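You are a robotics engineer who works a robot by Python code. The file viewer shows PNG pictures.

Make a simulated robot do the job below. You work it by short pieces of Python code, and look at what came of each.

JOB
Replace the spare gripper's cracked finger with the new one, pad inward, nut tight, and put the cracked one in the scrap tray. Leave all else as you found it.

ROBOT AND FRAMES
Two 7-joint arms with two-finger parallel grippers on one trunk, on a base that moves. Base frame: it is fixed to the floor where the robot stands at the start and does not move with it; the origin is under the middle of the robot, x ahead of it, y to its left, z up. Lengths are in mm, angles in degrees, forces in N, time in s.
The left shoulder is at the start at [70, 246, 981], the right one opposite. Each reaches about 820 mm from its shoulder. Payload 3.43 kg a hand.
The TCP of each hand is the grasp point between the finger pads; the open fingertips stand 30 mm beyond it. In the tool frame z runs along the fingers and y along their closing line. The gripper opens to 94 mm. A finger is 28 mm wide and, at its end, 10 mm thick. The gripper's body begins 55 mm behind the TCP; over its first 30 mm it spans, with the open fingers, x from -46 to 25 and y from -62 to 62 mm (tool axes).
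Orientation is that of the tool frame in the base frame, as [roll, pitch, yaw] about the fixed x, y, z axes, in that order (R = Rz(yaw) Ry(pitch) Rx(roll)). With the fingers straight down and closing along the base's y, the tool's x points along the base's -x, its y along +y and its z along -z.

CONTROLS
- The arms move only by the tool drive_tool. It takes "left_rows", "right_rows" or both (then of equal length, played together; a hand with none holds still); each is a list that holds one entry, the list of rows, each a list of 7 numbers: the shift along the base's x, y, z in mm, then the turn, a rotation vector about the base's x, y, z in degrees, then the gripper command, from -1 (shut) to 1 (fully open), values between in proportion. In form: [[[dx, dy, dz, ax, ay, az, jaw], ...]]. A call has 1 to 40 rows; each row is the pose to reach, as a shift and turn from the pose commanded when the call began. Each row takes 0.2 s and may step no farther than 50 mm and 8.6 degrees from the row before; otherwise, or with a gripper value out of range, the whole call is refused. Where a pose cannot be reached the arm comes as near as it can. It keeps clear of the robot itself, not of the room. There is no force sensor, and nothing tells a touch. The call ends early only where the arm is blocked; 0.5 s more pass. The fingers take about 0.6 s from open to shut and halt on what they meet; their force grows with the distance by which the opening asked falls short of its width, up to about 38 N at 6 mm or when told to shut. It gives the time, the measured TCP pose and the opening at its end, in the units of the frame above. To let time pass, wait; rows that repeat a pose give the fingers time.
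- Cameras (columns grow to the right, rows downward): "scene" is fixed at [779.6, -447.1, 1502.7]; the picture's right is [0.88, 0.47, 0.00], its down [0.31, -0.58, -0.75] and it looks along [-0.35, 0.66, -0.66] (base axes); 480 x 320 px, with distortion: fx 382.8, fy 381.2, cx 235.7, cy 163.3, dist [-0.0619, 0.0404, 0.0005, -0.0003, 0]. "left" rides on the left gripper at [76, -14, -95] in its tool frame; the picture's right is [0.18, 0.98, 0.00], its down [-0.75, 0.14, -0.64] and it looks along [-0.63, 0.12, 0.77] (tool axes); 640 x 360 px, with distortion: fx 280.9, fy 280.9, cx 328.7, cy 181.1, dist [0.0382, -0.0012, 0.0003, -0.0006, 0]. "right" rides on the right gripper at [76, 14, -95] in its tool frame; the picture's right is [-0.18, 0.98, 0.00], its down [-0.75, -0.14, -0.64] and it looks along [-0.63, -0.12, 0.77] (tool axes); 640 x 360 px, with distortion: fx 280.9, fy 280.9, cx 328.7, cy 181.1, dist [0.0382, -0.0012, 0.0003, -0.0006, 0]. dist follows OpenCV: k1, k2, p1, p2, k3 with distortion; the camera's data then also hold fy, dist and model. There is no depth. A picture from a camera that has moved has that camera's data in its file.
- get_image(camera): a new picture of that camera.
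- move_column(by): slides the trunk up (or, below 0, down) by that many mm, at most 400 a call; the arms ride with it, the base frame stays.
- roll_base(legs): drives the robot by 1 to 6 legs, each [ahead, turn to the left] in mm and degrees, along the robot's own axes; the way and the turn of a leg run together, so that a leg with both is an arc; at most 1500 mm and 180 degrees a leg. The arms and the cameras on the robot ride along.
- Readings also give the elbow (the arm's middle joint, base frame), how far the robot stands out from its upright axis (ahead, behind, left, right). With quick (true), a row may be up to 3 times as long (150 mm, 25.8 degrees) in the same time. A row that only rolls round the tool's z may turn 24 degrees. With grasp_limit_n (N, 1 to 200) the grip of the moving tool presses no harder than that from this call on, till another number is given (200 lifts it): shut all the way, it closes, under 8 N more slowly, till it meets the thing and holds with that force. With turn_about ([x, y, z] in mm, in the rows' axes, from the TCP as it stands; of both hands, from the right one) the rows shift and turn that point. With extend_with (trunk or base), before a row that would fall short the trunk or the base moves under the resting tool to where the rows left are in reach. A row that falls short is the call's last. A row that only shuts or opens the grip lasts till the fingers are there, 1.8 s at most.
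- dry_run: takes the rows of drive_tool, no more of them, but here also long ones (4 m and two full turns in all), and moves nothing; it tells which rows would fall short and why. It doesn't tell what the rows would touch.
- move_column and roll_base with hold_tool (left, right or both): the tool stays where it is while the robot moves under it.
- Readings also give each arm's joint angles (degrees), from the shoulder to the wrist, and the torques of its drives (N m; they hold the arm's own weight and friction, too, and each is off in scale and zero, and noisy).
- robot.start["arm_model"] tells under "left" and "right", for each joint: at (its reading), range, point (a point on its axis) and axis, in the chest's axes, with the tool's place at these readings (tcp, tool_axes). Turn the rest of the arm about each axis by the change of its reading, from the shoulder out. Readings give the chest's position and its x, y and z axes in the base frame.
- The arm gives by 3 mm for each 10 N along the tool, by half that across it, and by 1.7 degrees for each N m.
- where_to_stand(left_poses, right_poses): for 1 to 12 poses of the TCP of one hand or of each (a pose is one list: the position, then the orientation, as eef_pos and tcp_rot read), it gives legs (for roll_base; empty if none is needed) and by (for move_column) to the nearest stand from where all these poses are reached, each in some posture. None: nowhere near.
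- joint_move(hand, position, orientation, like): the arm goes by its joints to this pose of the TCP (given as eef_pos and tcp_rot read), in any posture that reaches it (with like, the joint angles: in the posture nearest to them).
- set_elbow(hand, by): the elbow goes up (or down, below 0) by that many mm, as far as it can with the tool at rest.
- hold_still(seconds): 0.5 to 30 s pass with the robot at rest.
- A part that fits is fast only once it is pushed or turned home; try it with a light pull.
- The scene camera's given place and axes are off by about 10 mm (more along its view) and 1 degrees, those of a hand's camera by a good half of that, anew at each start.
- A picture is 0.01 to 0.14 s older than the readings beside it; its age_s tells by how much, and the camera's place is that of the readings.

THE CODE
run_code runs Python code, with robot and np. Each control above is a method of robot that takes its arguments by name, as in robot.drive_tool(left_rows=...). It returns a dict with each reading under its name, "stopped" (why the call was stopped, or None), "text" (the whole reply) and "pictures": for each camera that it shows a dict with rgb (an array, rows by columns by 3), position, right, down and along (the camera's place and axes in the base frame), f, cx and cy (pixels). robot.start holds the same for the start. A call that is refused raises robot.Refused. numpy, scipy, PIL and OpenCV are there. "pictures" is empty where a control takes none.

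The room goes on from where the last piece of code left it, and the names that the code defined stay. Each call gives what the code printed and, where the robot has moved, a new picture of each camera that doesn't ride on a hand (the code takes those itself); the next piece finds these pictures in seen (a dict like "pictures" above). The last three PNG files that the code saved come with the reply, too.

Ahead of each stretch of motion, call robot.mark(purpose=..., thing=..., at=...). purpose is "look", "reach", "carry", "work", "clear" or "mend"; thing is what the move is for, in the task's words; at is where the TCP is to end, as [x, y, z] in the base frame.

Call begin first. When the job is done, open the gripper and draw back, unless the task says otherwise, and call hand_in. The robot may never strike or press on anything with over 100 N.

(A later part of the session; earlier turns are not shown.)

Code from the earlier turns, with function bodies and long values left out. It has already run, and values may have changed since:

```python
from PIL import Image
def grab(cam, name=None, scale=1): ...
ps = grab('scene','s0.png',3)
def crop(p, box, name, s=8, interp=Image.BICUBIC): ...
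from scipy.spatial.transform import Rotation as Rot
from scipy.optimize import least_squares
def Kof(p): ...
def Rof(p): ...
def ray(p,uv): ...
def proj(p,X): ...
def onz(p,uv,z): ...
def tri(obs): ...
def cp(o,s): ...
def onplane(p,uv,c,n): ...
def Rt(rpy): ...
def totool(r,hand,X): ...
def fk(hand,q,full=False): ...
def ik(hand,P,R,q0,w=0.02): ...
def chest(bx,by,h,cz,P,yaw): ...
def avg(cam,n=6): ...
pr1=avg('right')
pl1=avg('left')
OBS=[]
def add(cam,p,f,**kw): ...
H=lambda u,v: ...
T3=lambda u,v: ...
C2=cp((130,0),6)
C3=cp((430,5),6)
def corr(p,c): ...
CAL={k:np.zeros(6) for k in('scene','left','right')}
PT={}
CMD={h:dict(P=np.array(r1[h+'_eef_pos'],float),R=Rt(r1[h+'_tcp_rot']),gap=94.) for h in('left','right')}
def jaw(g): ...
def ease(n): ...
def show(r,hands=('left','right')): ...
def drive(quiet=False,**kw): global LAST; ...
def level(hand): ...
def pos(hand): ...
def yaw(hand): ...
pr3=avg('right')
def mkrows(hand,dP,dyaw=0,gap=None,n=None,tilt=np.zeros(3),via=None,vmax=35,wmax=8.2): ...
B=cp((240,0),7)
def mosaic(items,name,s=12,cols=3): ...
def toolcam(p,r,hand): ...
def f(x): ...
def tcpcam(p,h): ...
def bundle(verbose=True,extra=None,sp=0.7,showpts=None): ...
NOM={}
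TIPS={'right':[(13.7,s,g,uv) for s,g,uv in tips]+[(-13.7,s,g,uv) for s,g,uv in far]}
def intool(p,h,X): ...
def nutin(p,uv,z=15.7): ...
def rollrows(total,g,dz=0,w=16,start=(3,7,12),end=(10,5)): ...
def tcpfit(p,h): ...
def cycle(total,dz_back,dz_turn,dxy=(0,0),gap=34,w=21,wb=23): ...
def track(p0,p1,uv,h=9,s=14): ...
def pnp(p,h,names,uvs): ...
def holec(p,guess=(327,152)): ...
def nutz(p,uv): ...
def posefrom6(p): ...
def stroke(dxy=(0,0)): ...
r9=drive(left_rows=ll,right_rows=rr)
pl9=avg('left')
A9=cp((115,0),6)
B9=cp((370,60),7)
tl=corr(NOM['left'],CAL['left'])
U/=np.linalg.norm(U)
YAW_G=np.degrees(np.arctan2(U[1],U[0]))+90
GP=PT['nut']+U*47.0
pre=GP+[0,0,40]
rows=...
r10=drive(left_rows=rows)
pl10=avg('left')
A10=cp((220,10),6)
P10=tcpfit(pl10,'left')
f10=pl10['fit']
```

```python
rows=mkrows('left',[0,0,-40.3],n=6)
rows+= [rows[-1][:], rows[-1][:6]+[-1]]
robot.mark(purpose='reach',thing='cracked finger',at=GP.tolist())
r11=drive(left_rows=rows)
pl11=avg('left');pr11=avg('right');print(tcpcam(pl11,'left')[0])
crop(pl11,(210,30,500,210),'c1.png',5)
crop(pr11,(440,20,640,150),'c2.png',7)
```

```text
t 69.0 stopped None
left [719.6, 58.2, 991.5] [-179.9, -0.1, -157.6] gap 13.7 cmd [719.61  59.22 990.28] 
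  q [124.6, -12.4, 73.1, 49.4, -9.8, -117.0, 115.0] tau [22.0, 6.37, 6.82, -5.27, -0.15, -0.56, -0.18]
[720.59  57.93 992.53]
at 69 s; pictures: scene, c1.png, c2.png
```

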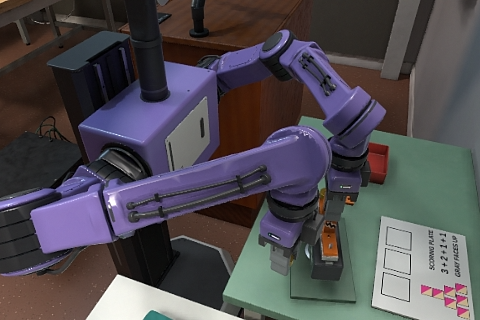

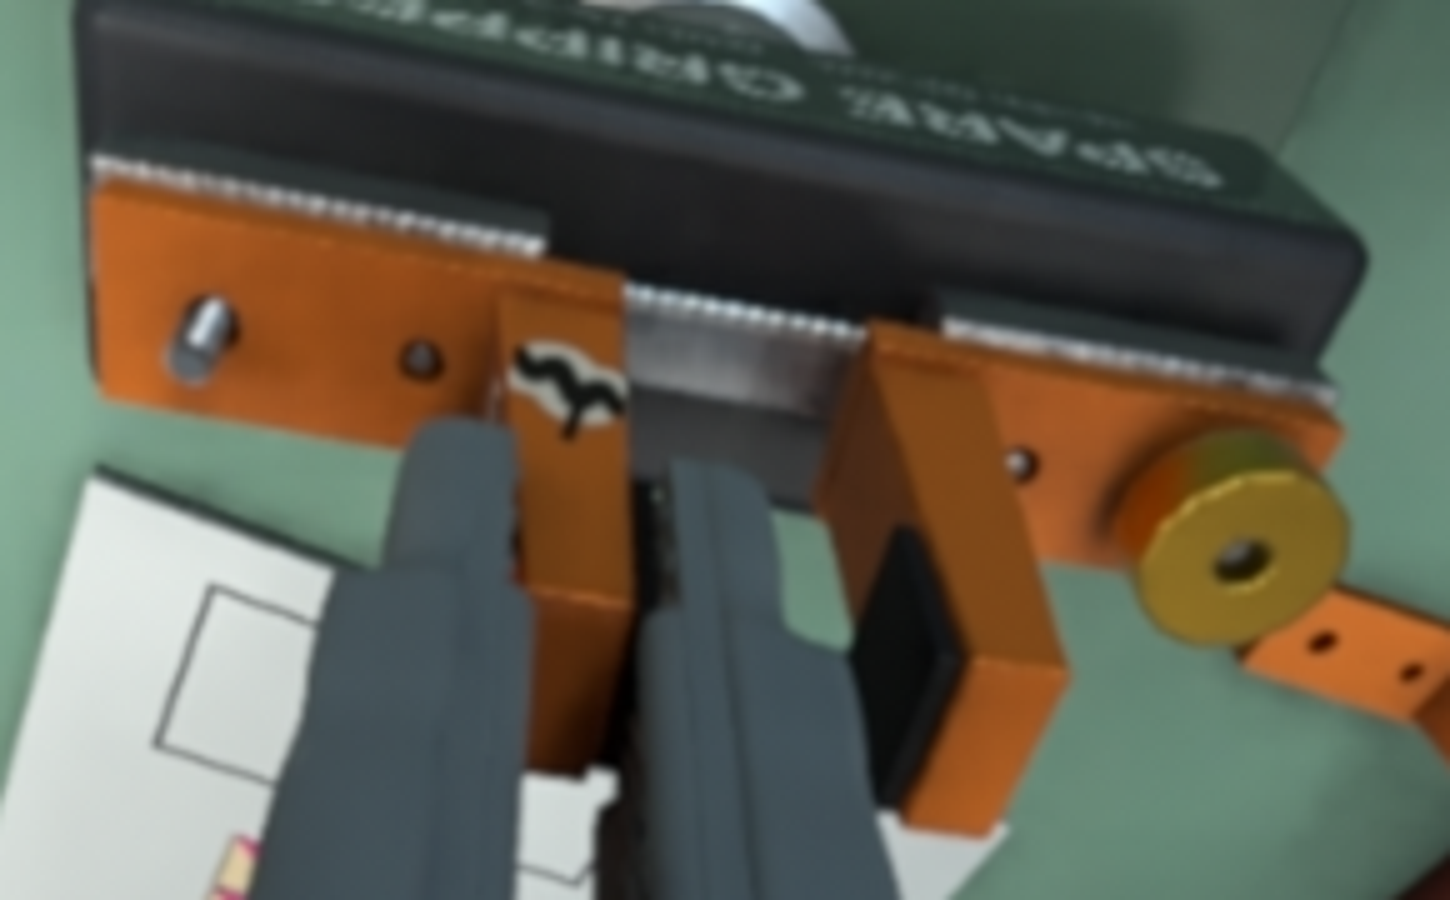

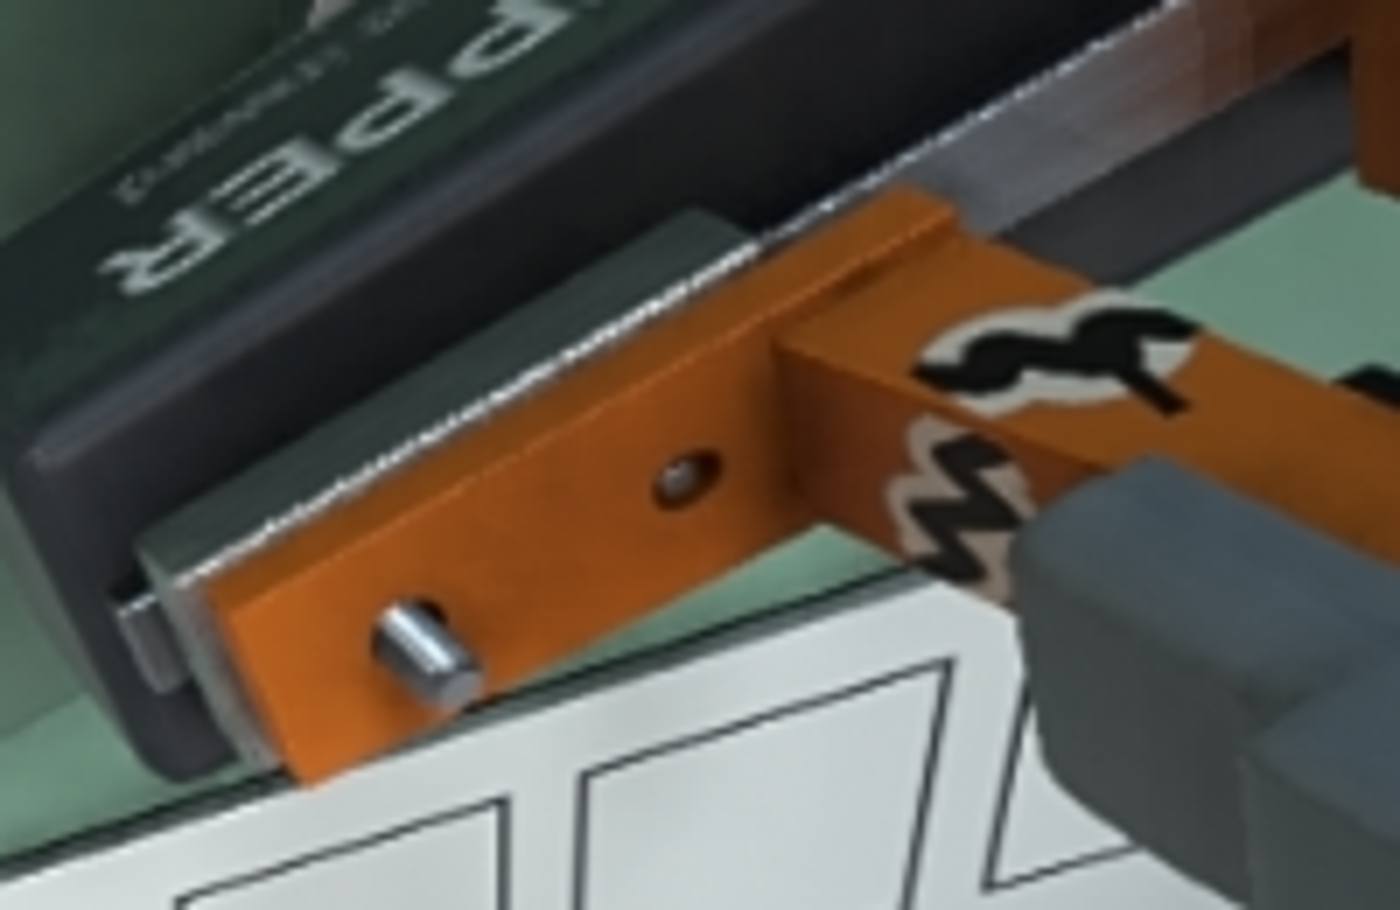

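```python
LSEAT=dict(P=CMD['left']['P'].copy(),R=CMD['left']['R'].copy())
robot.mark(purpose='carry',thing='cracked finger (off the stud)',at=(GP+[0,0,27]).tolist())
r12=drive(left_rows=mkrows('left',[0,0,27],n=8))
pl12=avg('left');pr12=avg('right');print(tcpcam(pl12,'left')[0])
crop(pl12,(210,10,500,190),'c1.png',5)
crop(pr12,(440,20,640,170),'c2.png',7)
```

```text
t 71.0 stopped None
left [718.6, 60.3, 1017.8] [179.8, 0.0, -157.7] gap 13.1 cmd [ 719.61   59.22 1017.28] 
  q [126.4, -14.5, 73.0, 44.0, -4.8, -122.7, 116.1] tau [22.83, 5.55, 6.2, -6.12, 0.08, -0.25, -0.06]
[ 720.27   58.05 1018.21]
at 71 s; pictures: scene, c1.png, c2.png
```

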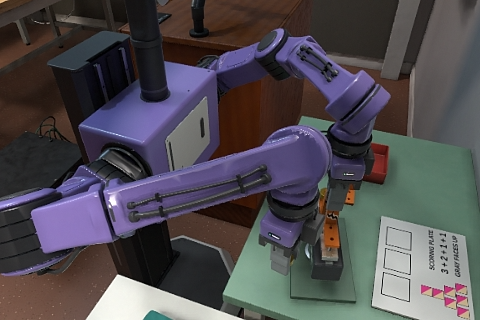

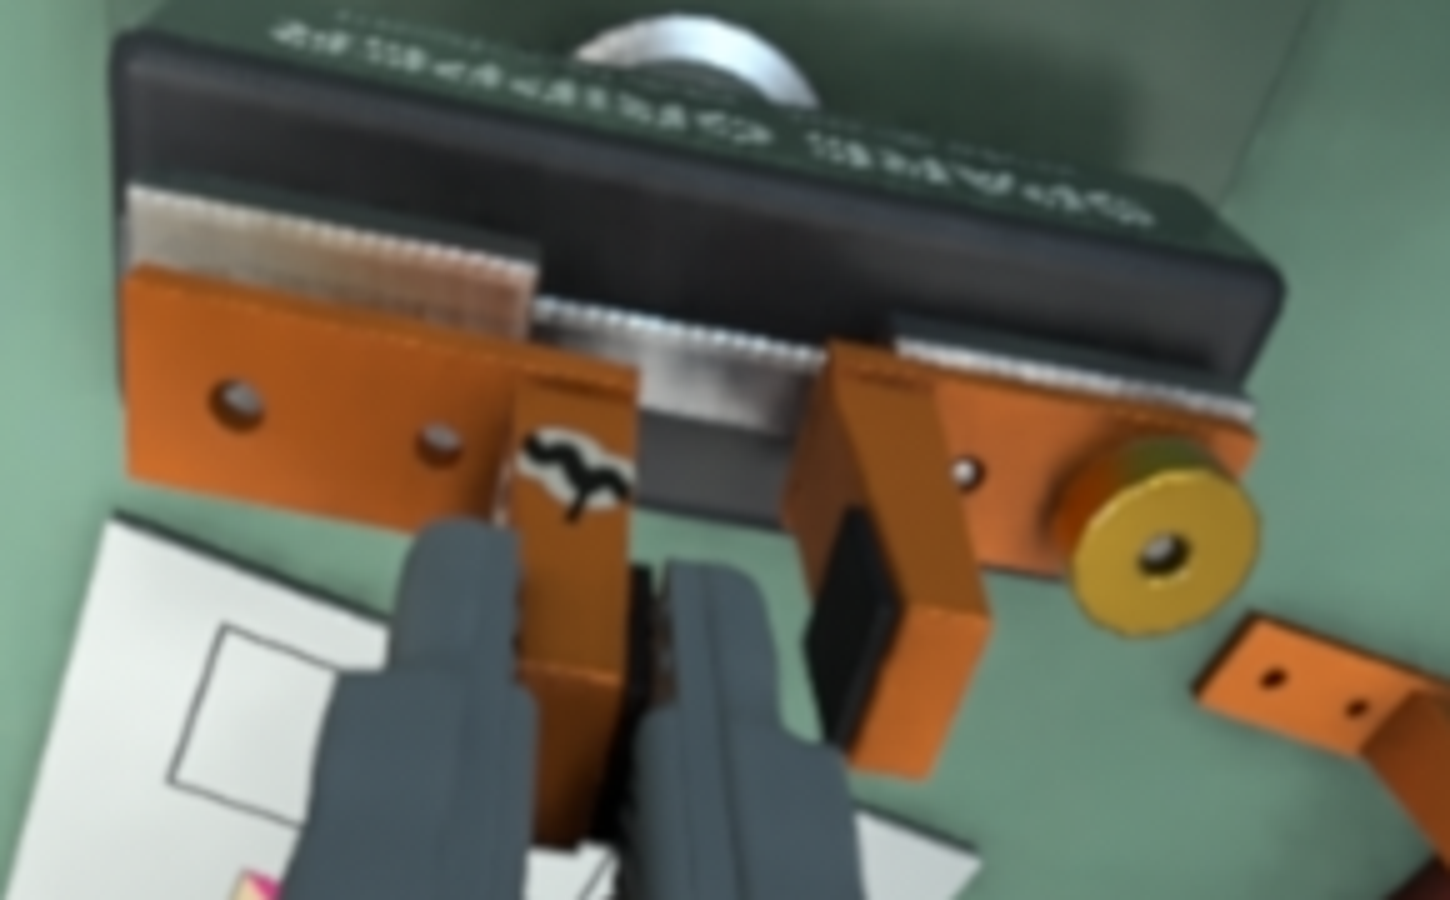

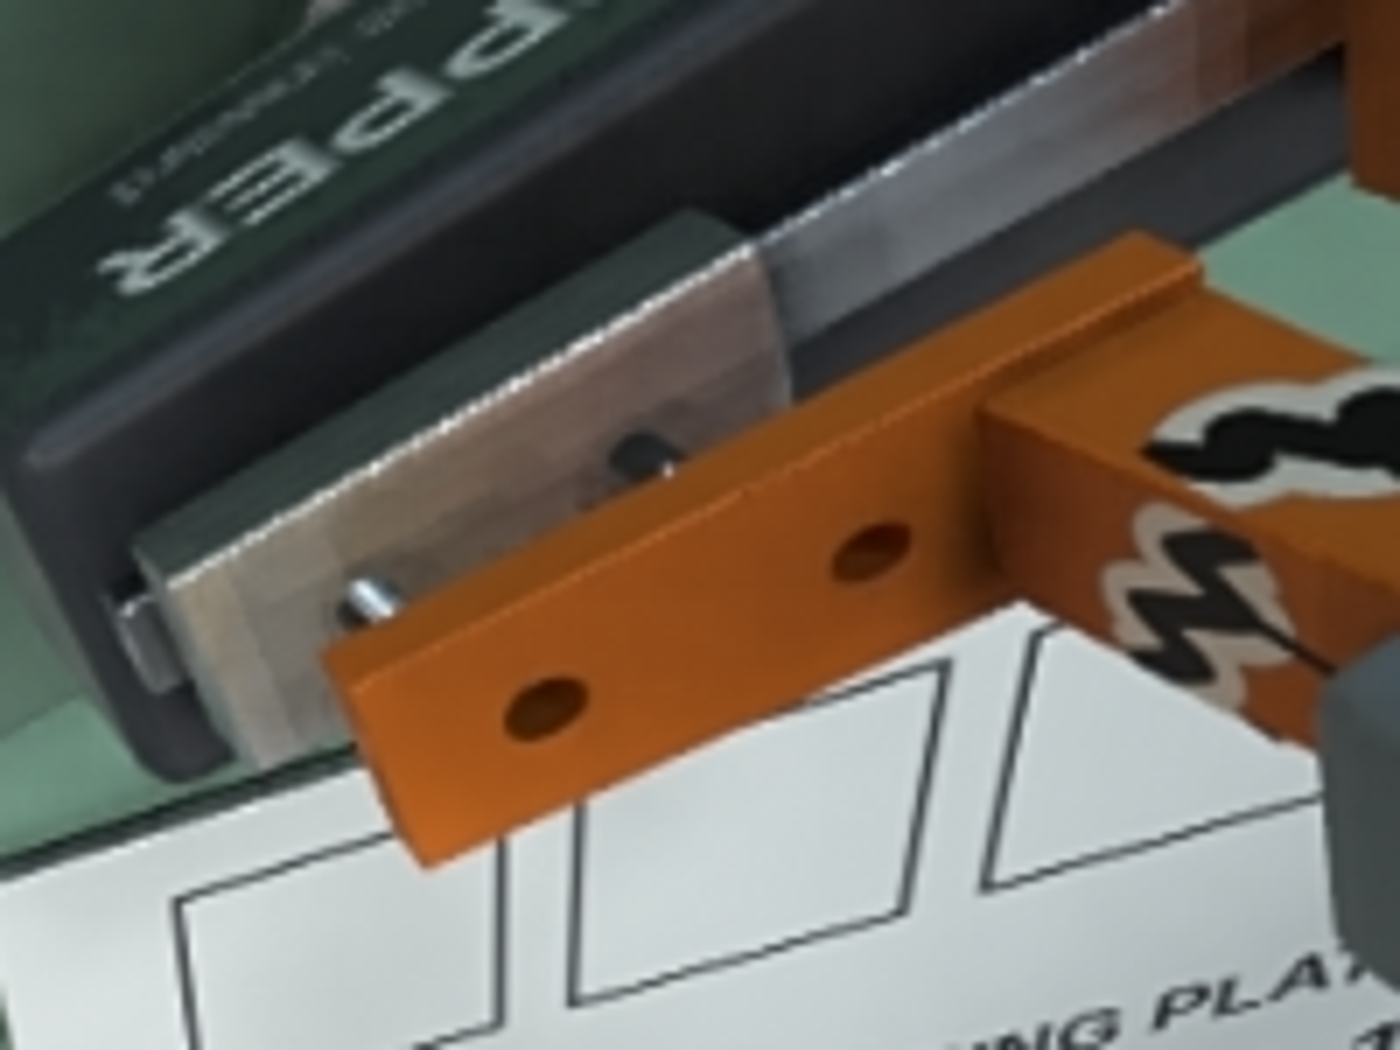

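```python
def cropg(p,box,name,s=8,gam=0.6):
    a=(255*(p['rgb']/255.)**gam).astype(np.uint8);crop({'rgb':a},box,name,s)
def mos2(items,name,s,gam=.6):
    mosaic([({'rgb':(255*(p['rgb']/255.)**gam).astype(np.uint8)},b) for p,b in items],name,s,cols=len(items))
mos2([(pl11,(285,75,375,205)),(pl12,(285,75,375,205))],'c1.png',9)
tl=corr(NOM['left'],CAL['left']);X1=np.array([1.,0,0])
for nm,uv in dict(ribL0=A10(468,800),ribL1=A10(490,830),stepL=A10(250,793),stepL2=A10(318,788),tipL=A10(487,628),tipR=A10(817,686),stepR=A10(965,890),stepR2=A10(1030,912)).items():
    print(nm,onplane(tl,uv,X1*13.7,X1))
for uv in [(134,318),(180,355)]:print(onplane(tl,cp((195,90),8)(*uv),X1*13.7,X1))
ps12=avg('scene');crop(ps12,(295,170,375,270),'c2.png',10)
```

```text
ribL0 [ 13.7  -12.96   3.92]
ribL1 [ 13.7  -11.17   0.68]
stepL [ 13.7  -27.32   0.48]
stepL2 [ 13.7 -23.1   2.4]
tipL [ 13.7  -13.59  29.41]
tipR [13.7  14.01 29.36]
stepR [13.7  22.99  2.66]
stepR2 [13.7  27.6   1.18]
[ 13.7  -47.49   3.53]
[ 13.7  -44.53   0.93]
at 71 s; pictures: c1.png, c2.png
```

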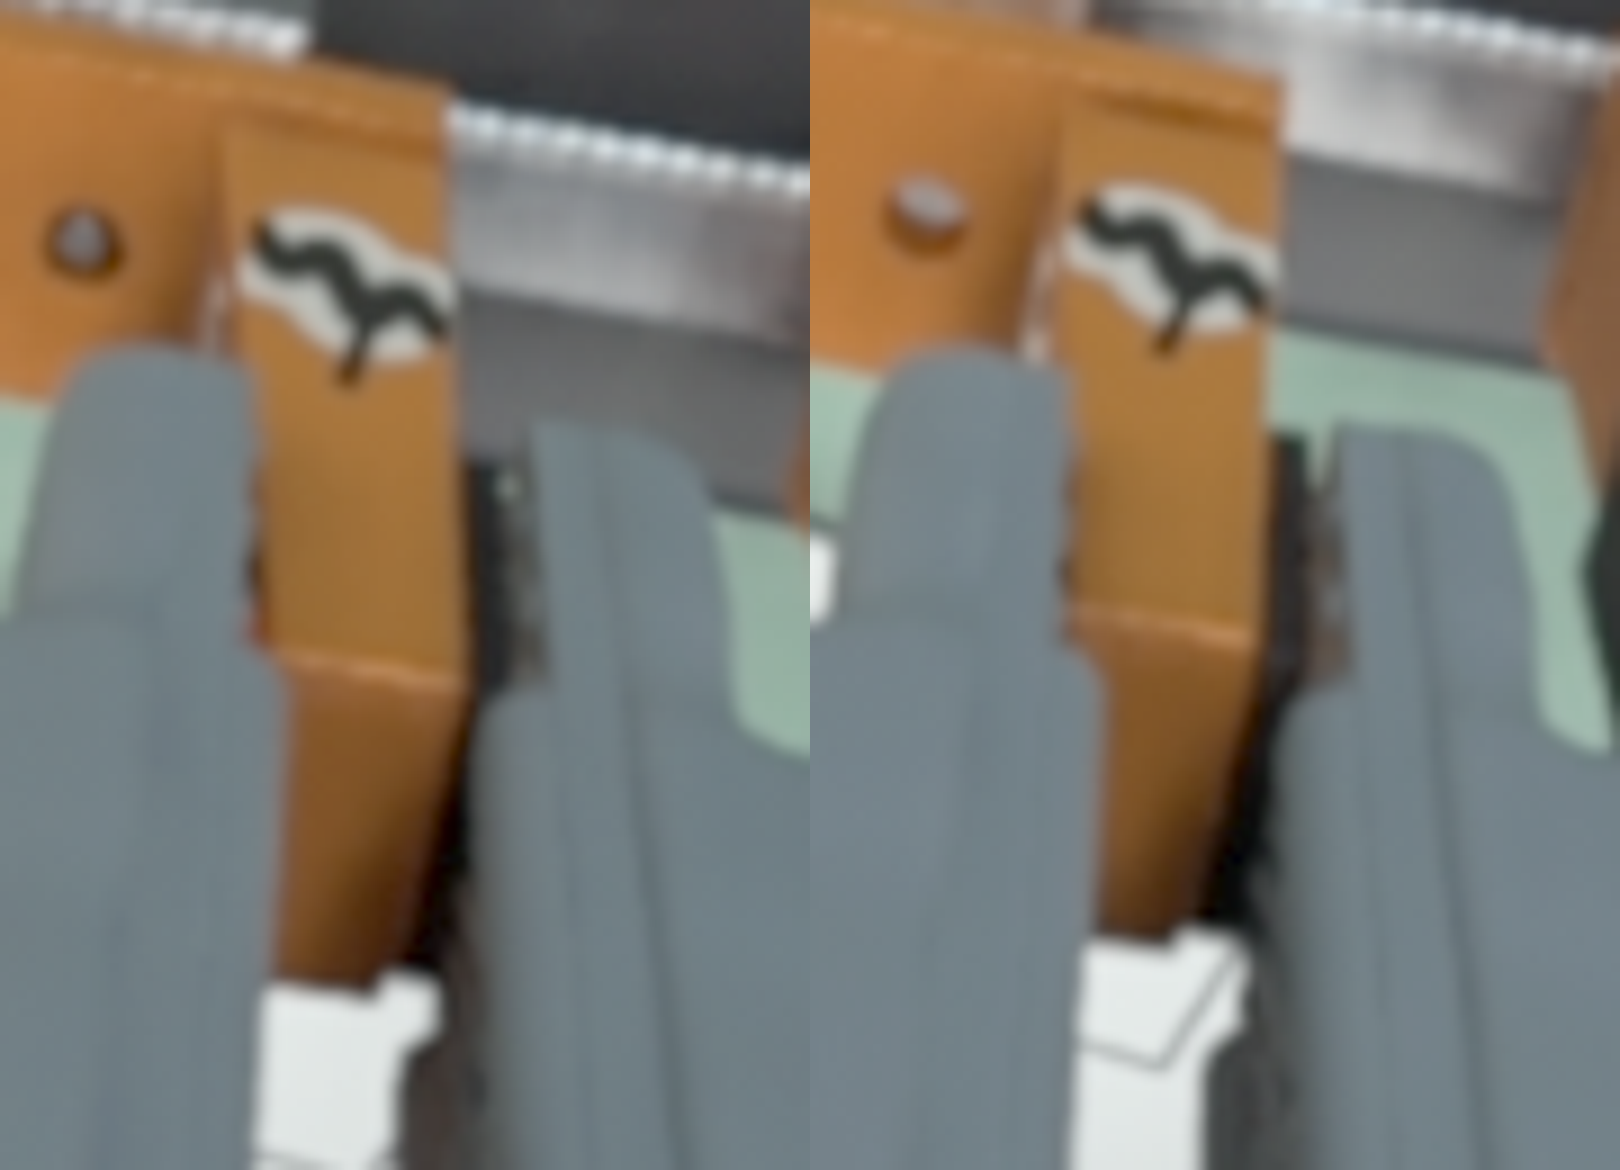

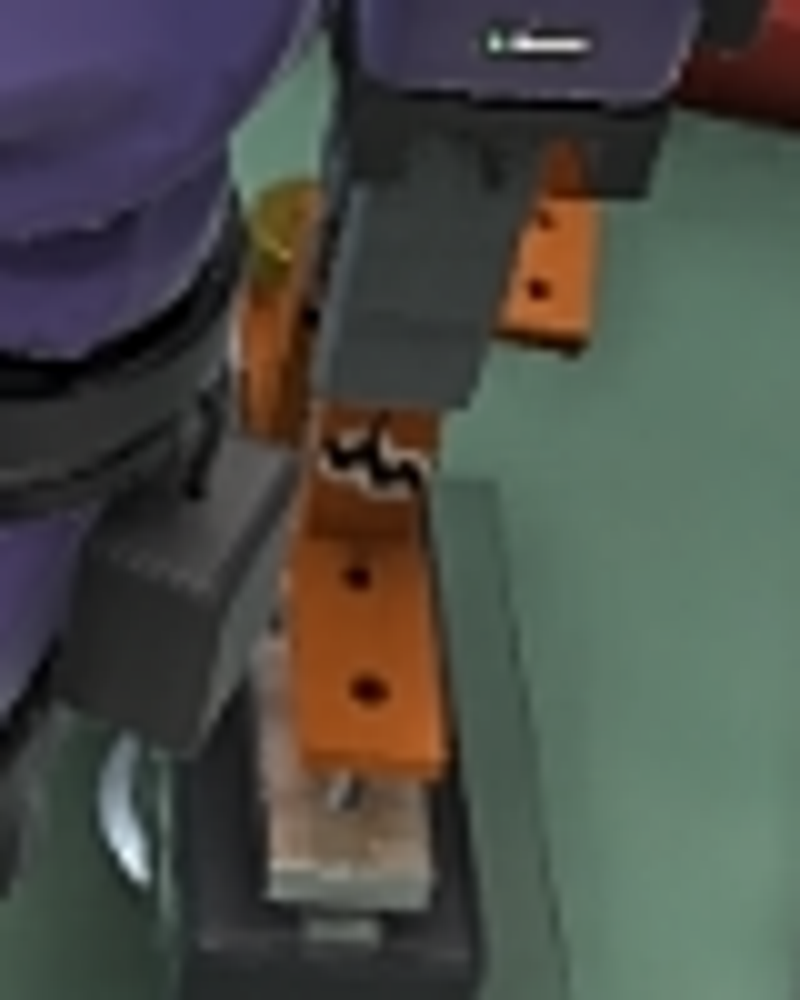

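```python
R11=cp((440,20),7);L11=cp((210,30),5);L12=cp((210,10),5)
add('right',pr11,R11,stud=(461,688),pin=(686,479),f1=(912,184),crk=(1175,410),fo1=(309,789),fo2=(234,621),cA=(133,545),cB=(696,208),sq3a=(954,657),sq3b=(986,893))
add('right',pr11,H,pNL=(758,68))
add('left',pl10,A10,fo1=(131,452),fo2=(133,238),cB=(603,255))
add('left',pl9,A9,fo1=(130,232),fo2=(60,14))
add('right',pr3,B,fo1=(415,428),fo2=(672,380))
add('left',pl11,L11,nut2=(1243,561),t2A=(970,658),t2B=(1070,673),t2D=(896,826),stud=(190,361),cB=(549,213))
add('left',pl12,L12,nut2=(1164,555),t2A=(908,605),t2B=(992,618),t2D=(848,768),pin2=(965,473),cB=(541,244))
bundle(showpts=['nut','pin','stud','f1','fo1','fo2','cB','tA','tB','tC','tD'])
U=PT['nut2']-PT['nut'];U[2]=0;U/=np.linalg.norm(U);N=np.array([U[1],-U[0],0]);Z=np.array([0,0,1.])
O=np.r_[(PT['stud'][:2]+PT['nut'][:2])/2,PT['pin'][2]];RG=np.array([N,U,Z]).T
def g(X): return (np.array(X)-O)@RG
for k in['nut','pin','stud','f1','fo1','fo2','cB','tA','tB','tC','tD','crk']:print(k,g(PT[k]))
MODEL={k:g(PT[k]) for k in['f1','fo1','fo2','tA','tB','tC','tD','crk']};MODEL['hout']=np.zeros(3);MODEL['hin']=np.array([0,26.,0])
def fitpart(obs,x0):
    def f(x):
        R=RG@Rot.from_rotvec(np.radians(x[3:])).as_matrix();P=O+RG@x[:3]
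        return np.concatenate([proj(p['fit'],P+R@MODEL[k])[0]-uv for p,k,uv in obs])
    s=least_squares(f,x0,loss='soft_l1',f_scale=.7);return s.x,np.abs(s.fun).max(),s.fun
def ob(p,f,**kw): return [(p,k,np.array(f(*v))) for k,v in kw.items()]
pr12['fit']=pr11['fit']
x,m,fun=fitpart(ob(pl12,L12,hout=(238,404),hin=(439,444),fo1=(130,476),fo2=(124,283),f1=(640,367),tC=(622,680),tD=(579,851),crk=(573,522))+ob(pr12,R11,hout=(546,710),hin=(871,552),fo1=(430,869),fo2=(352,693),f1=(1137,230)),[0,0,25,0,0,0])
print('lifted',x,m,fun)
x0,m,fun=fitpart(ob(pl11,L11,hout=(209,322),hin=(421,359),fo1=(101,397),f1=(626,274),tC=(633,605),tD=(586,778),crk=(569,438))+ob(pr11,R11,hout=(408,631),hin=(686,479),fo1=(309,789),fo2=(234,621),f1=(912,184)),[0,0,0,0,0,0])
print('seated',x0,m)
for p in(pl10,pl11,pl12):
    P,e=tcpfit(p,'left');print(g(P),e)
```

```text
scene [ 780. -447. 1503.]  {'trB': 0.7, 'trD': 0.6}
left [ 394.  250. 1257.] [-0.22  0.52  0.38] {'pFR': 0.8, 'pNL': 1.4}
right [ 270.  -83. 1264.] [ 1.12  0.38 -0.14] {'trA': 0.8}
right [ 493.   71. 1262.] [ 1.18 -0.35  1.51] {'pNL': 0.6, 'tD': 0.8}
left [ 585.  413. 1258.] [-0.15  0.15  0.06] {}
right [ 766.   90. 1159.] [ 0.06 -0.5   0.87] {}
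right [ 750.  -61. 1124.] [ 0.3   0.23 -1.5 ] {'tD': 1.0}
right [ 661.    4. 1046.] [-0.59 -1.28 -0.55] {}
right [ 660.    1. 1045.] [1.08 0.02 0.39] {'t2A': 0.7, 't2D': 1.3}
right [ 662.   35. 1046.] [ 0.21 -0.66  0.86] {'tB': 0.8, 't2A': 0.6, 't2D': 0.8}
left [ 628.  118. 1176.] [ 0.14 -0.19  0.24] {'t2B': 0.8}
left [ 657.   16. 1127.] [-0.68  0.81 -0.96] {'tB': 0.6, 'tC': 0.7, 'tD': 0.9, 't2D': 0.9, 'crk': 0.7, 'fo1': 0.7, 'fo2': 0.9}
right [ 614.  -81. 1112.] [-1.02 -0.48 -0.8 ] {'stud': 0.6, 'fo1': 0.7}
left [ 656.   16. 1088.] [-0.73  0.22 -0.52] {}
left [ 656.   16. 1113.] [-0.74  1.46  0.22] {}
scene [10.65  5.24 -9.28  0.6  -0.36  0.53] +- [2.25 2.42 1.65 0.16 0.14 0.14]
left [ 2.75 -1.13 -2.67 -0.33 -0.   -0.22] +- [0.32 0.37 0.53 0.09 0.09 0.08]
right [0.31 1.77 3.05 0.02 0.14 0.18] +- [0.25 0.35 0.49 0.08 0.07 0.08]
nut [737.66  16.23 935.45] +- [0.37 0.32 0.66]
pin [727.76  40.03 920.12] +- [0.35 0.32 0.7 ]
stud [737.54  16.14 931.85] +- [0.36 0.31 0.67]
f1 [706.43  57.06 914.07] +- [0.36 0.33 0.75]
fo1 [754.53   7.99 921.39] +- [0.4  0.34 0.74]
fo2 [731.28  -1.24 921.18] +- [0.39 0.33 0.73]
cB [709.26  47.19 900.91] +- [0.41 0.39 0.96]
tA [732.41  57.44 983.36] +- [0.35 0.3  0.56]
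tB [712.61  49.33 983.34] +- [0.33 0.29 0.56]
tC [708.95  57.76 983.55] +- [0.32 0.29 0.55]
tD [728.71  65.88 983.64] +- [0.34 0.3  0.56]
nut [ 0.07  0.02 15.33]
pin [-0.02 25.8   0.  ]
stud [-0.07 -0.02 11.73]
f1 [-13.26  49.67  -6.05]
fo1 [ 12.53 -14.03   1.27]
fo2 [-12.48 -13.71   1.06]
cB [-14.4   39.46 -19.2 ]
tA [10.91 40.13 63.24]
tB [-10.49  40.17  63.22]
tC [-10.66  49.35  63.43]
tD [10.7  49.34 63.52]
crk [-11.32  42.88  35.75]
lifted [ 0.66  3.75 19.    2.    0.43 -0.51] 1.0178611120672514 [ 0.02  0.17  0.18  0.48 -0.88  0.22 -0.13  0.44 -0.04  0.04  0.11 -0.08  0.12  0.15 -0.63 -0.12 -0.33 -1.02 -0.63 -0.66 -0.44  0.41  0.84 -0.33  0.4  -0.3 ]
seated [-0.02  0.17 -0.23 -0.44  0.2  -0.37] 1.0169408577851868
[  0.48  45.78 110.94] [ 179.75   -0.11 -157.72]
[-0.42 45.52 71.9 ] [ 179.99   -0.13 -157.72]
[-0.21 46.98 98.32] [ 179.77   -0.11 -157.78]
at 71 s; pictures: none, as the robot has not moved
```

```python
from scipy.interpolate import CubicSpline, PchipInterpolator
def pathrows(hand,wps,dyaw=0,gap=None,vmax=35,tilt=np.zeros(3),n=None):
    W=np.vstack([np.zeros(3)]+[np.array(w,float) for w in wps]);t=np.r_[0,np.cumsum(np.linalg.norm(np.diff(W,axis=0),axis=1)**.75)]
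    sp=PchipInterpolator(t,W);tt=np.linspace(0,t[-1],400);Q=sp(tt);L_=np.r_[0,np.cumsum(np.linalg.norm(np.diff(Q,axis=0),axis=1))]
    if n is None: n=int(np.ceil(max(L_[-1]/vmax,abs(dyaw)/8)+2.5))
    rows=mkrows(hand,[0,0,0],dyaw,gap,n=n,tilt=tilt)
    for row,s in zip(rows,ease(n)): row[:3]=map(float,sp(np.interp(s*L_[-1],L_,tt)))
    return rows
def go(**kw):
    t=robot.dry_run(**{k:[v] for k,v in kw.items() if k.endswith('_rows')})['text']
    if 'every row is in reach' not in t: print('NOT RUN:',t);return None
    return drive(**kw)
fl,e=tri([(pl9['fit'],B9(818,815)),(pr1['fit'],C3(947,627)),(pl1['fit'],C2(1288,590))]);print('tray floor',fl,e)
print([PT[k] for k in('trA','trB','trC','trD','ntop','hout','hin')])
TC=np.mean([PT[k] for k in('trA','trB','trC','trD')],0);print(TC)
c0=CMD['left']['P'].copy();tgt=np.array([TC[0]-4,TC[1]+24,940.])
rows=pathrows('left',[[0,0,10],-N*25+[0,0,24],-N*48+U*25+[0,0,28],np.array([668,260,1015])-c0,np.array([697,420,975])-c0,tgt-c0],dyaw=-13,vmax=32)
for r_ in rows: print((np.array(r_[:3])@RG).round(0),end=' ')
robot.mark(purpose='carry',thing='cracked finger to the scrap tray',at=[tgt[0],tgt[1],891])
r13=go(left_rows=rows)
pl13=avg('left')
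Image.fromarray(pl13['rgb']).resize((1280,720),Image.LANCZOS).save('l4.png')
mos2([(pl12,(225,55,375,205)),(pl13,(225,55,375,205))],'c1.png',5)
```

```text
tray floor [767.5  492.63 807.9 ] [0.1, 0.1, 0.0]
[array([788.08, 373.1 , 841.09]), array([770.74, 498.39, 839.59]), array([624.6 , 479.15, 836.22]), array([642.56, 348.  , 844.78]), array([712.93, 316.88, 871.79]), array([722.91, 272.45, 809.12]), array([717.21, 297.85, 809.01])]
[706.5  424.66 840.42]
[0. 0. 6.] [-11.  -1.  19.] [-37.   8.  26.] [-44.  35.  27.] [-32.  64.  24.] [-20.  93.  19.] [ -7. 121.  14.] [  5. 150.   9.] [ 17. 178.   3.] [ 29. 207.  -3.] [ 44. 234.  -8.] [ 60. 261. -14.] [ 77. 287. -20.] [ 95. 311. -27.] [112. 336. -38.] [125. 355. -56.] [131. 364. -72.] [132. 367. -77.] t 75.0 stopped None
left [702.8, 450.6, 941.0] [-180.0, -0.2, -170.4] gap 12.9 cmd [702.5  448.66 940.  ] 
  q [122.4, 53.8, 72.4, 94.6, -29.3, -120.7, 85.1] tau [20.51, -3.05, 12.97, -2.08, -0.01, -0.05, -0.16]
at 75 s; pictures: scene, l4.png, c1.png
```

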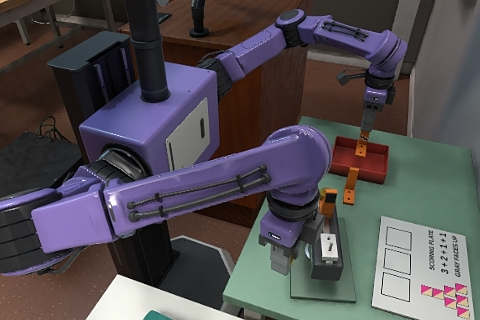

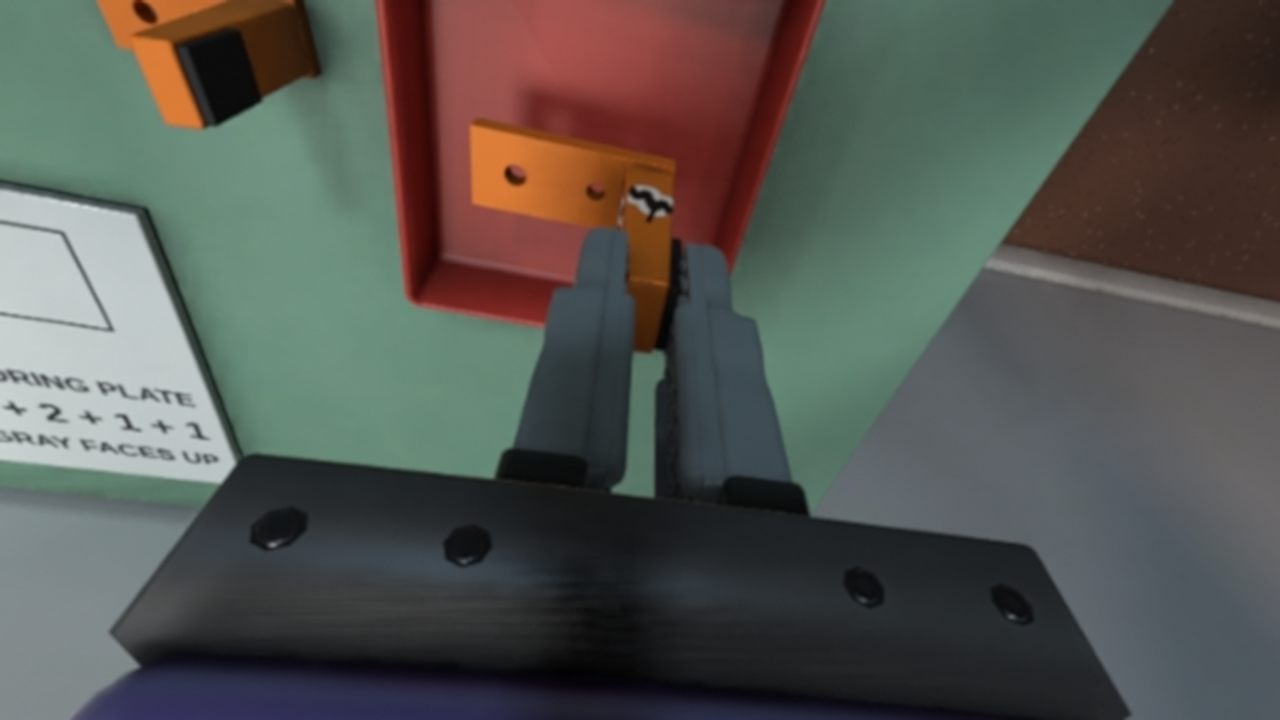

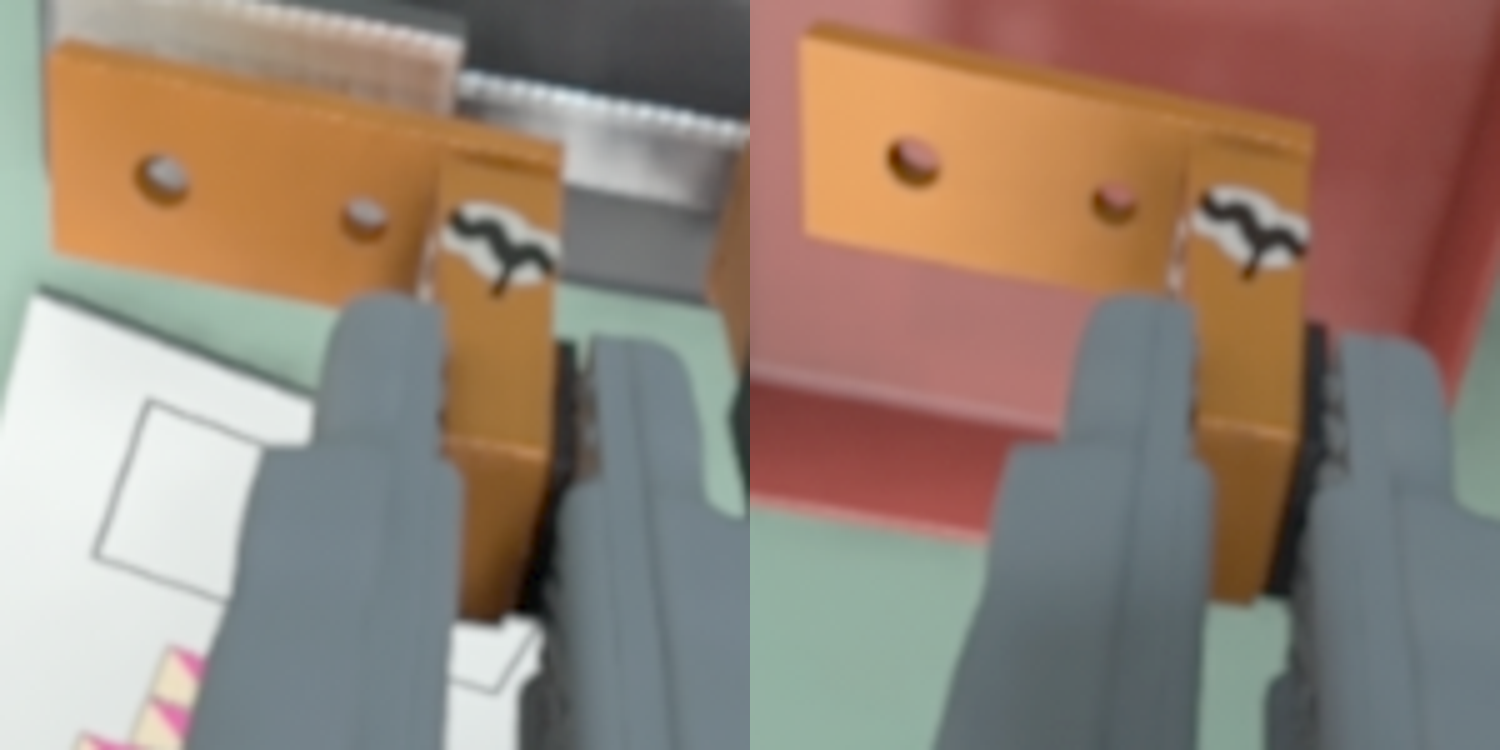

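```python
p=grab('left');uv,err=track(pl13,p,[(257,87),(297,95),(325,101)]);print(uv-[(257,87),(297,95),(325,101)])
slip=max(0,-float(np.mean(uv[:,1]-[87,95,101])))/0.9
dz=895.5+slip-941.0
rows=mkrows('left',[0,0,dz],n=6);rows+=[rows[-1][:],rows[-1][:6]+[jaw(36)]]
r14=drive(left_rows=rows)
pl14=avg('left',4)
Image.fromarray(pl14['rgb']).resize((1280,720),Image.LANCZOS).save('l4.png')
```

```text
[[ 0.05  0.02]
 [ 0.35  0.13]
 [-0.    0.01]]
t 76.9 stopped None
left [703.9, 450.2, 894.1] [-180.0, -0.2, -170.3] gap 35.9 cmd [702.5  448.66 894.5 ] 
  q [116.2, 56.0, 73.4, 97.9, -37.0, -114.6, 82.8] tau [20.71, -3.59, 13.21, -2.07, 0.03, -0.23, -0.09]
at 77 s; pictures: scene, l4.png
```

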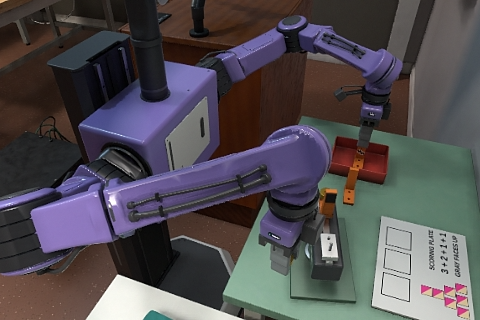

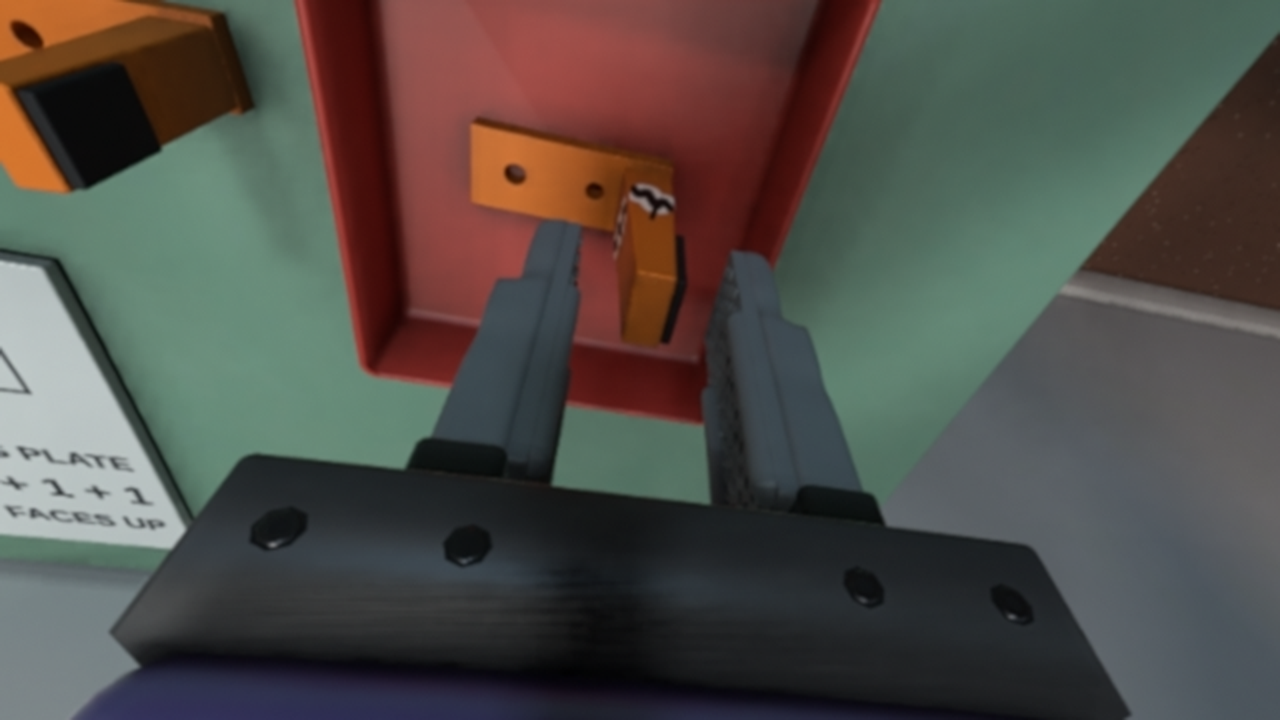

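```python
f3=pr3['fit'];a_,b_=[g(onz(f3,B(*uv),O[2])) for uv in[(535,857),(722,830)]];print('blade base',a_,b_)
U2=PT['ntop']-PT['hout'];U2[2]=0;U2/=np.linalg.norm(U2);YN=np.degrees(np.arctan2(U2[1],U2[0]));print(YN)
c0=(pos('left')+tcpcam(pl14,'left')[0])/2
tgt=np.r_[(PT['ntop']+U2*.5)[:2],917.]
rows=pathrows('left',[[0,0,25],[2,-30,42],(tgt-c0)+[-1,25,14],tgt-c0],dyaw=YN-360-yaw('left'),gap=44,tilt=level('left'))
# no turn until the tips are above the cracked blade
n_=len(rows)+2;rows=pathrows('left',[[0,0,25],[2,-30,42],(tgt-c0)+[-1,25,14],tgt-c0],gap=44,n=n_)
turn=mkrows('left',[0,0,0],YN-360-yaw('left'),n=n_-2,tilt=level('left'))
for r_,t_ in zip(rows[2:],turn): r_[3:6]=t_[3:6]
print(np.array(rows).round(1)[:, [0,1,2,5]].tolist())
robot.mark(purpose='reach',thing='new finger',at=tgt.tolist())
r15=go(left_rows=rows)
pl15=avg('left')
Image.fromarray(pl15['rgb']).resize((1280,720),Image.LANCZOS).save('l4.png')
cropg(pl15,(260,60,400,220),'c1.png',8,.7)
```

```text
blade base [10.94 34.24  0.  ] [-10.55  34.82   0.  ]
102.66668775328229
[[0.0, 0.0, 2.5, 0.0], [0.0, 0.0, 10.0, 0.0], [0.0, 0.0, 21.8, -1.5], [0.3, -5.0, 32.5, -6.1], [1.0, -15.8, 38.7, -13.2], [1.8, -27.8, 41.9, -20.8], [2.8, -40.2, 41.9, -28.4], [3.9, -52.6, 41.4, -35.9], [5.0, -65.1, 40.8, -43.5], [6.1, -77.5, 39.9, -51.1], [7.1, -89.9, 38.8, -58.7], [8.0, -102.2, 37.3, -66.2], [8.7, -114.3, 34.6, -73.8], [9.1, -124.6, 28.7, -81.0], [9.3, -130.5, 24.1, -85.5], [9.3, -132.5, 22.6, -87.0]]
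t 80.5 stopped None
left [713.3, 317.6, 917.8] [-179.7, 0.1, 102.4] gap 43.8 cmd [711.82 316.2  917.06] 
  q [103.6, 38.4, 92.9, 93.8, -34.1, -125.3, 18.3] tau [22.8, -0.91, 13.44, -1.14, -0.06, -0.14, -0.1]
at 81 s; pictures: scene, l4.png, c1.png
```

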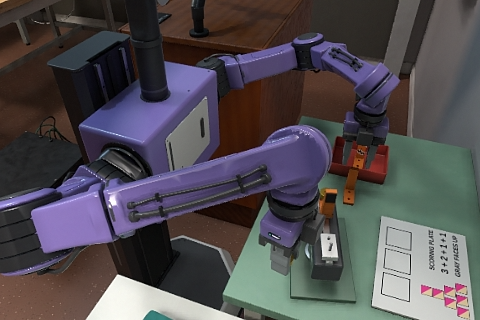

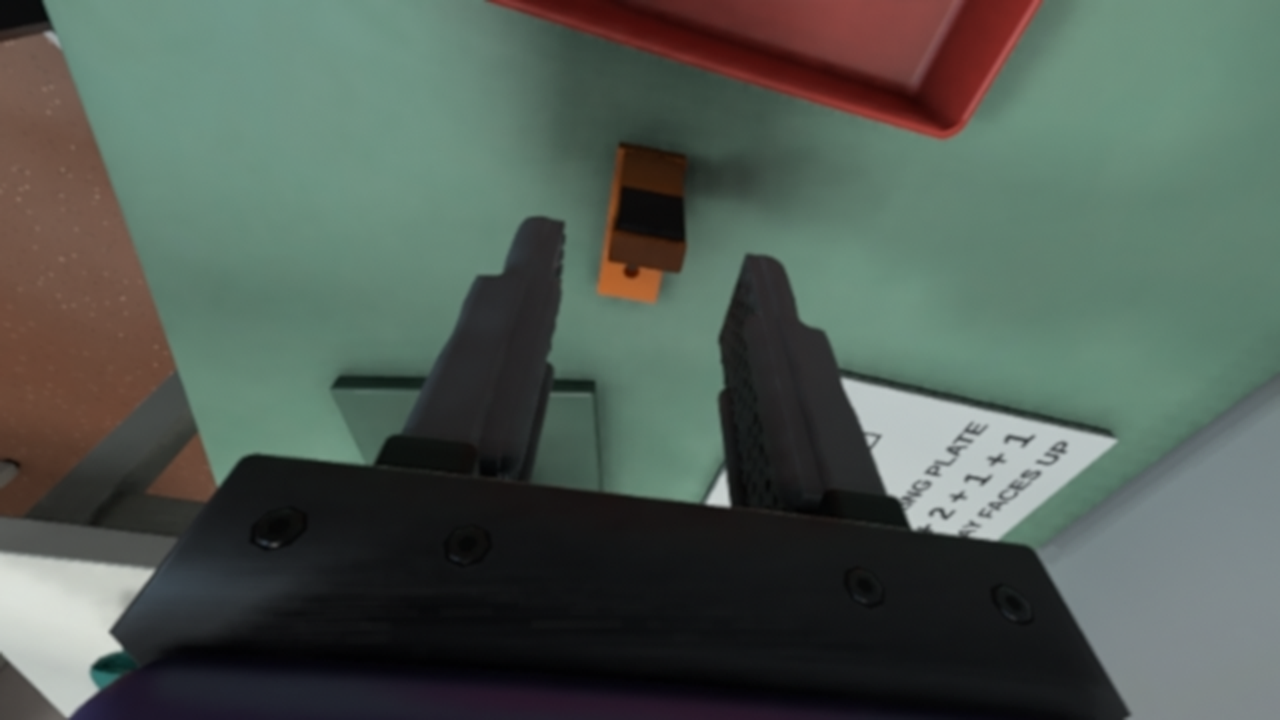

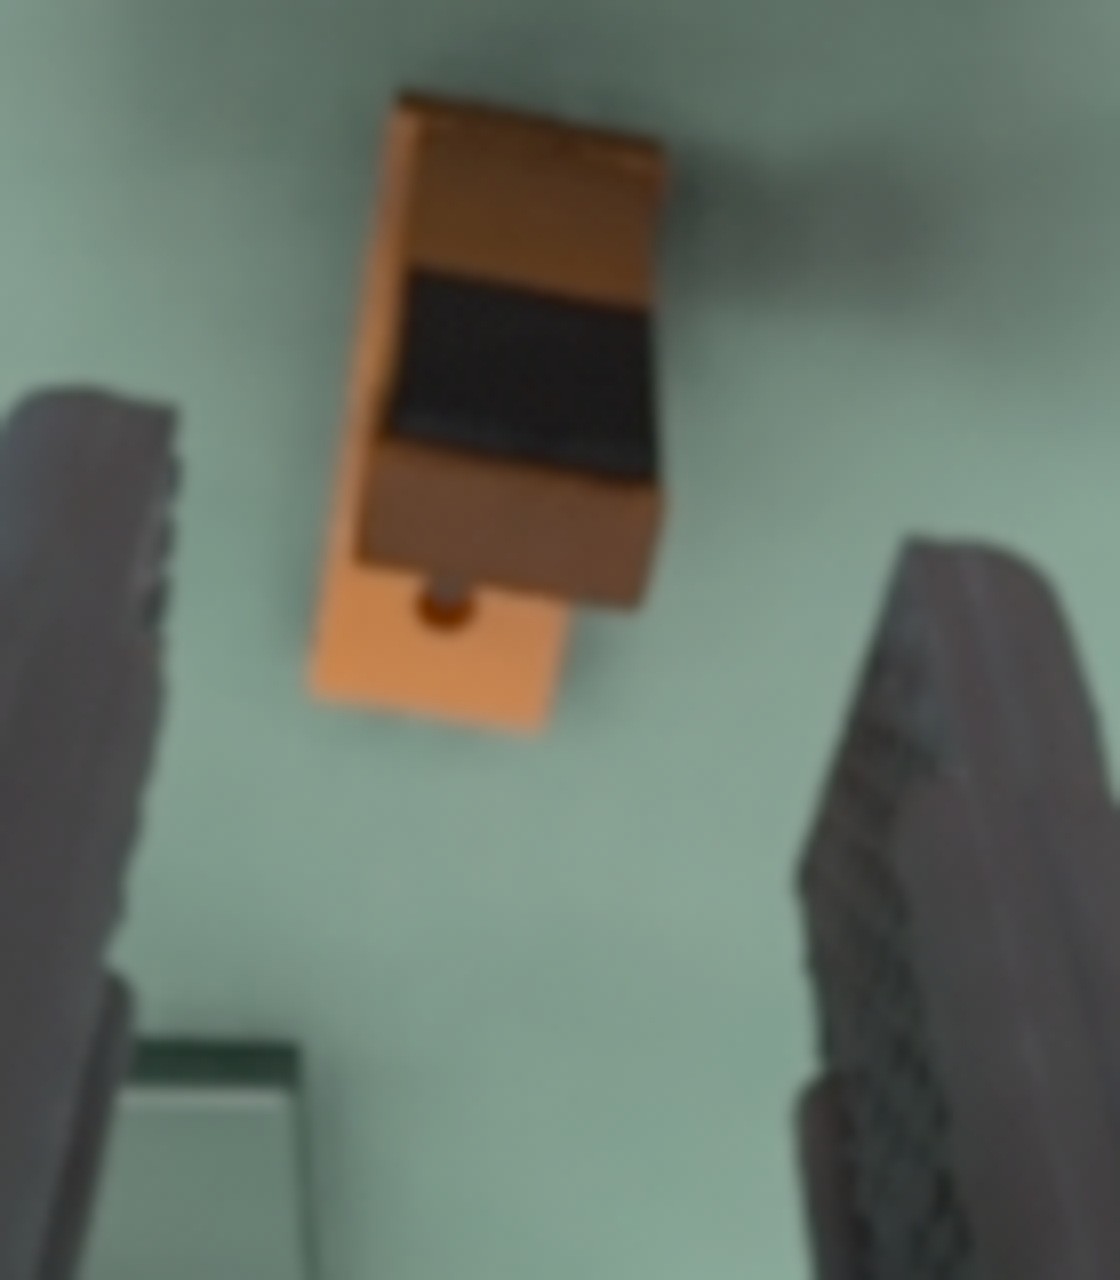

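```python
MODEL.update(f1=np.array([-12.7,49.7,-6.3]),f1p=np.array([12.7,49.7,-6.3]),fo1=np.array([12.5,-13.9,0.5]),fo2=np.array([-12.5,-13.9,0.5]))
def fit_in_tool(h,obs,x0):
    tc=corr(NOM[h],CAL[h]);R0=np.array([[0,1,0],[1,0,0],[0,0,-1.]])  # part (n,u,z) -> tool (x=u,y=n,z=-z)
    def f(x):
        R=Rot.from_rotvec(np.radians(x[3:])).as_matrix()@R0
        return np.r_[np.concatenate([proj(tc,x[:3]+R@MODEL[k])[0]-uv for k,uv in obs]),x[3:5]*PRI]
    s=least_squares(f,x0,loss='soft_l1',f_scale=.7);return s.x,s.fun
def ob2(f,**kw): return [(k,np.array(f(*v))) for k,v in kw.items()]
L15=cp((260,60),8);PRI=1.0
x,fun=fit_in_tool('left',ob2(L15,tD=(664,488),tC=(380,440),tB=(356,562),tA=(641,610),fo2=(308,695),fo1=(545,738),f1=(398,92),f1p=(668,140),hout=(446,606)),[-45,0,108,0,0,0])
print(x,fun)
R0=np.array([[0,1,0],[1,0,0],[0,0,-1.]]);Rp=Rot.from_rotvec(np.radians(x[3:])).as_matrix()@R0
print('blade top centre in tool',x[:3]+Rp@[0,44.75,63.4])
pl15['fit']=corr(pl15,CAL['left']);print('world',intool(pl15,'left',PT['ntop']),intool(pl15,'left',PT['hout']))
```

```text
[-45.47  -0.01 110.76  -0.21  -0.39   0.01] [ 0.57  1.11 -1.21  0.39 -0.03 -0.68  0.34 -0.43  0.68  0.35 -0.79 -0.42  0.12 -0.33 -0.36  0.26  0.12 -0.06 -0.21 -0.39]
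blade top centre in tool [-0.29 -0.24 47.66]
world [-0.37 -1.32 46.84] [-45.85  -0.87 109.56]
at 81 s; pictures: none, as the robot has not moved
```

```python
rows=mkrows('left',[0,0,-61.5],n=7,gap=34,tilt=level('left')*.7)
rows+=[rows[-1][:],rows[-1][:6]+[-1]]
robot.mark(purpose='reach',thing='new finger',at=[713,317,856])
r16=go(left_rows=rows)
pl16=avg('left')
cropg(pl16,(260,80,400,260),'c1.png',7,.7)
```

```text
t 83.0 stopped None
left [713.0, 315.2, 855.3] [179.9, 0.0, 102.4] gap 21.2 cmd [711.82 316.2  855.56] 
  q [94.6, 40.0, 94.5, 97.8, -45.1, -119.4, 16.1] tau [23.07, -0.64, 12.9, -0.4, 0.04, -0.2, 0.0]
at 83 s; pictures: scene, c1.png
```

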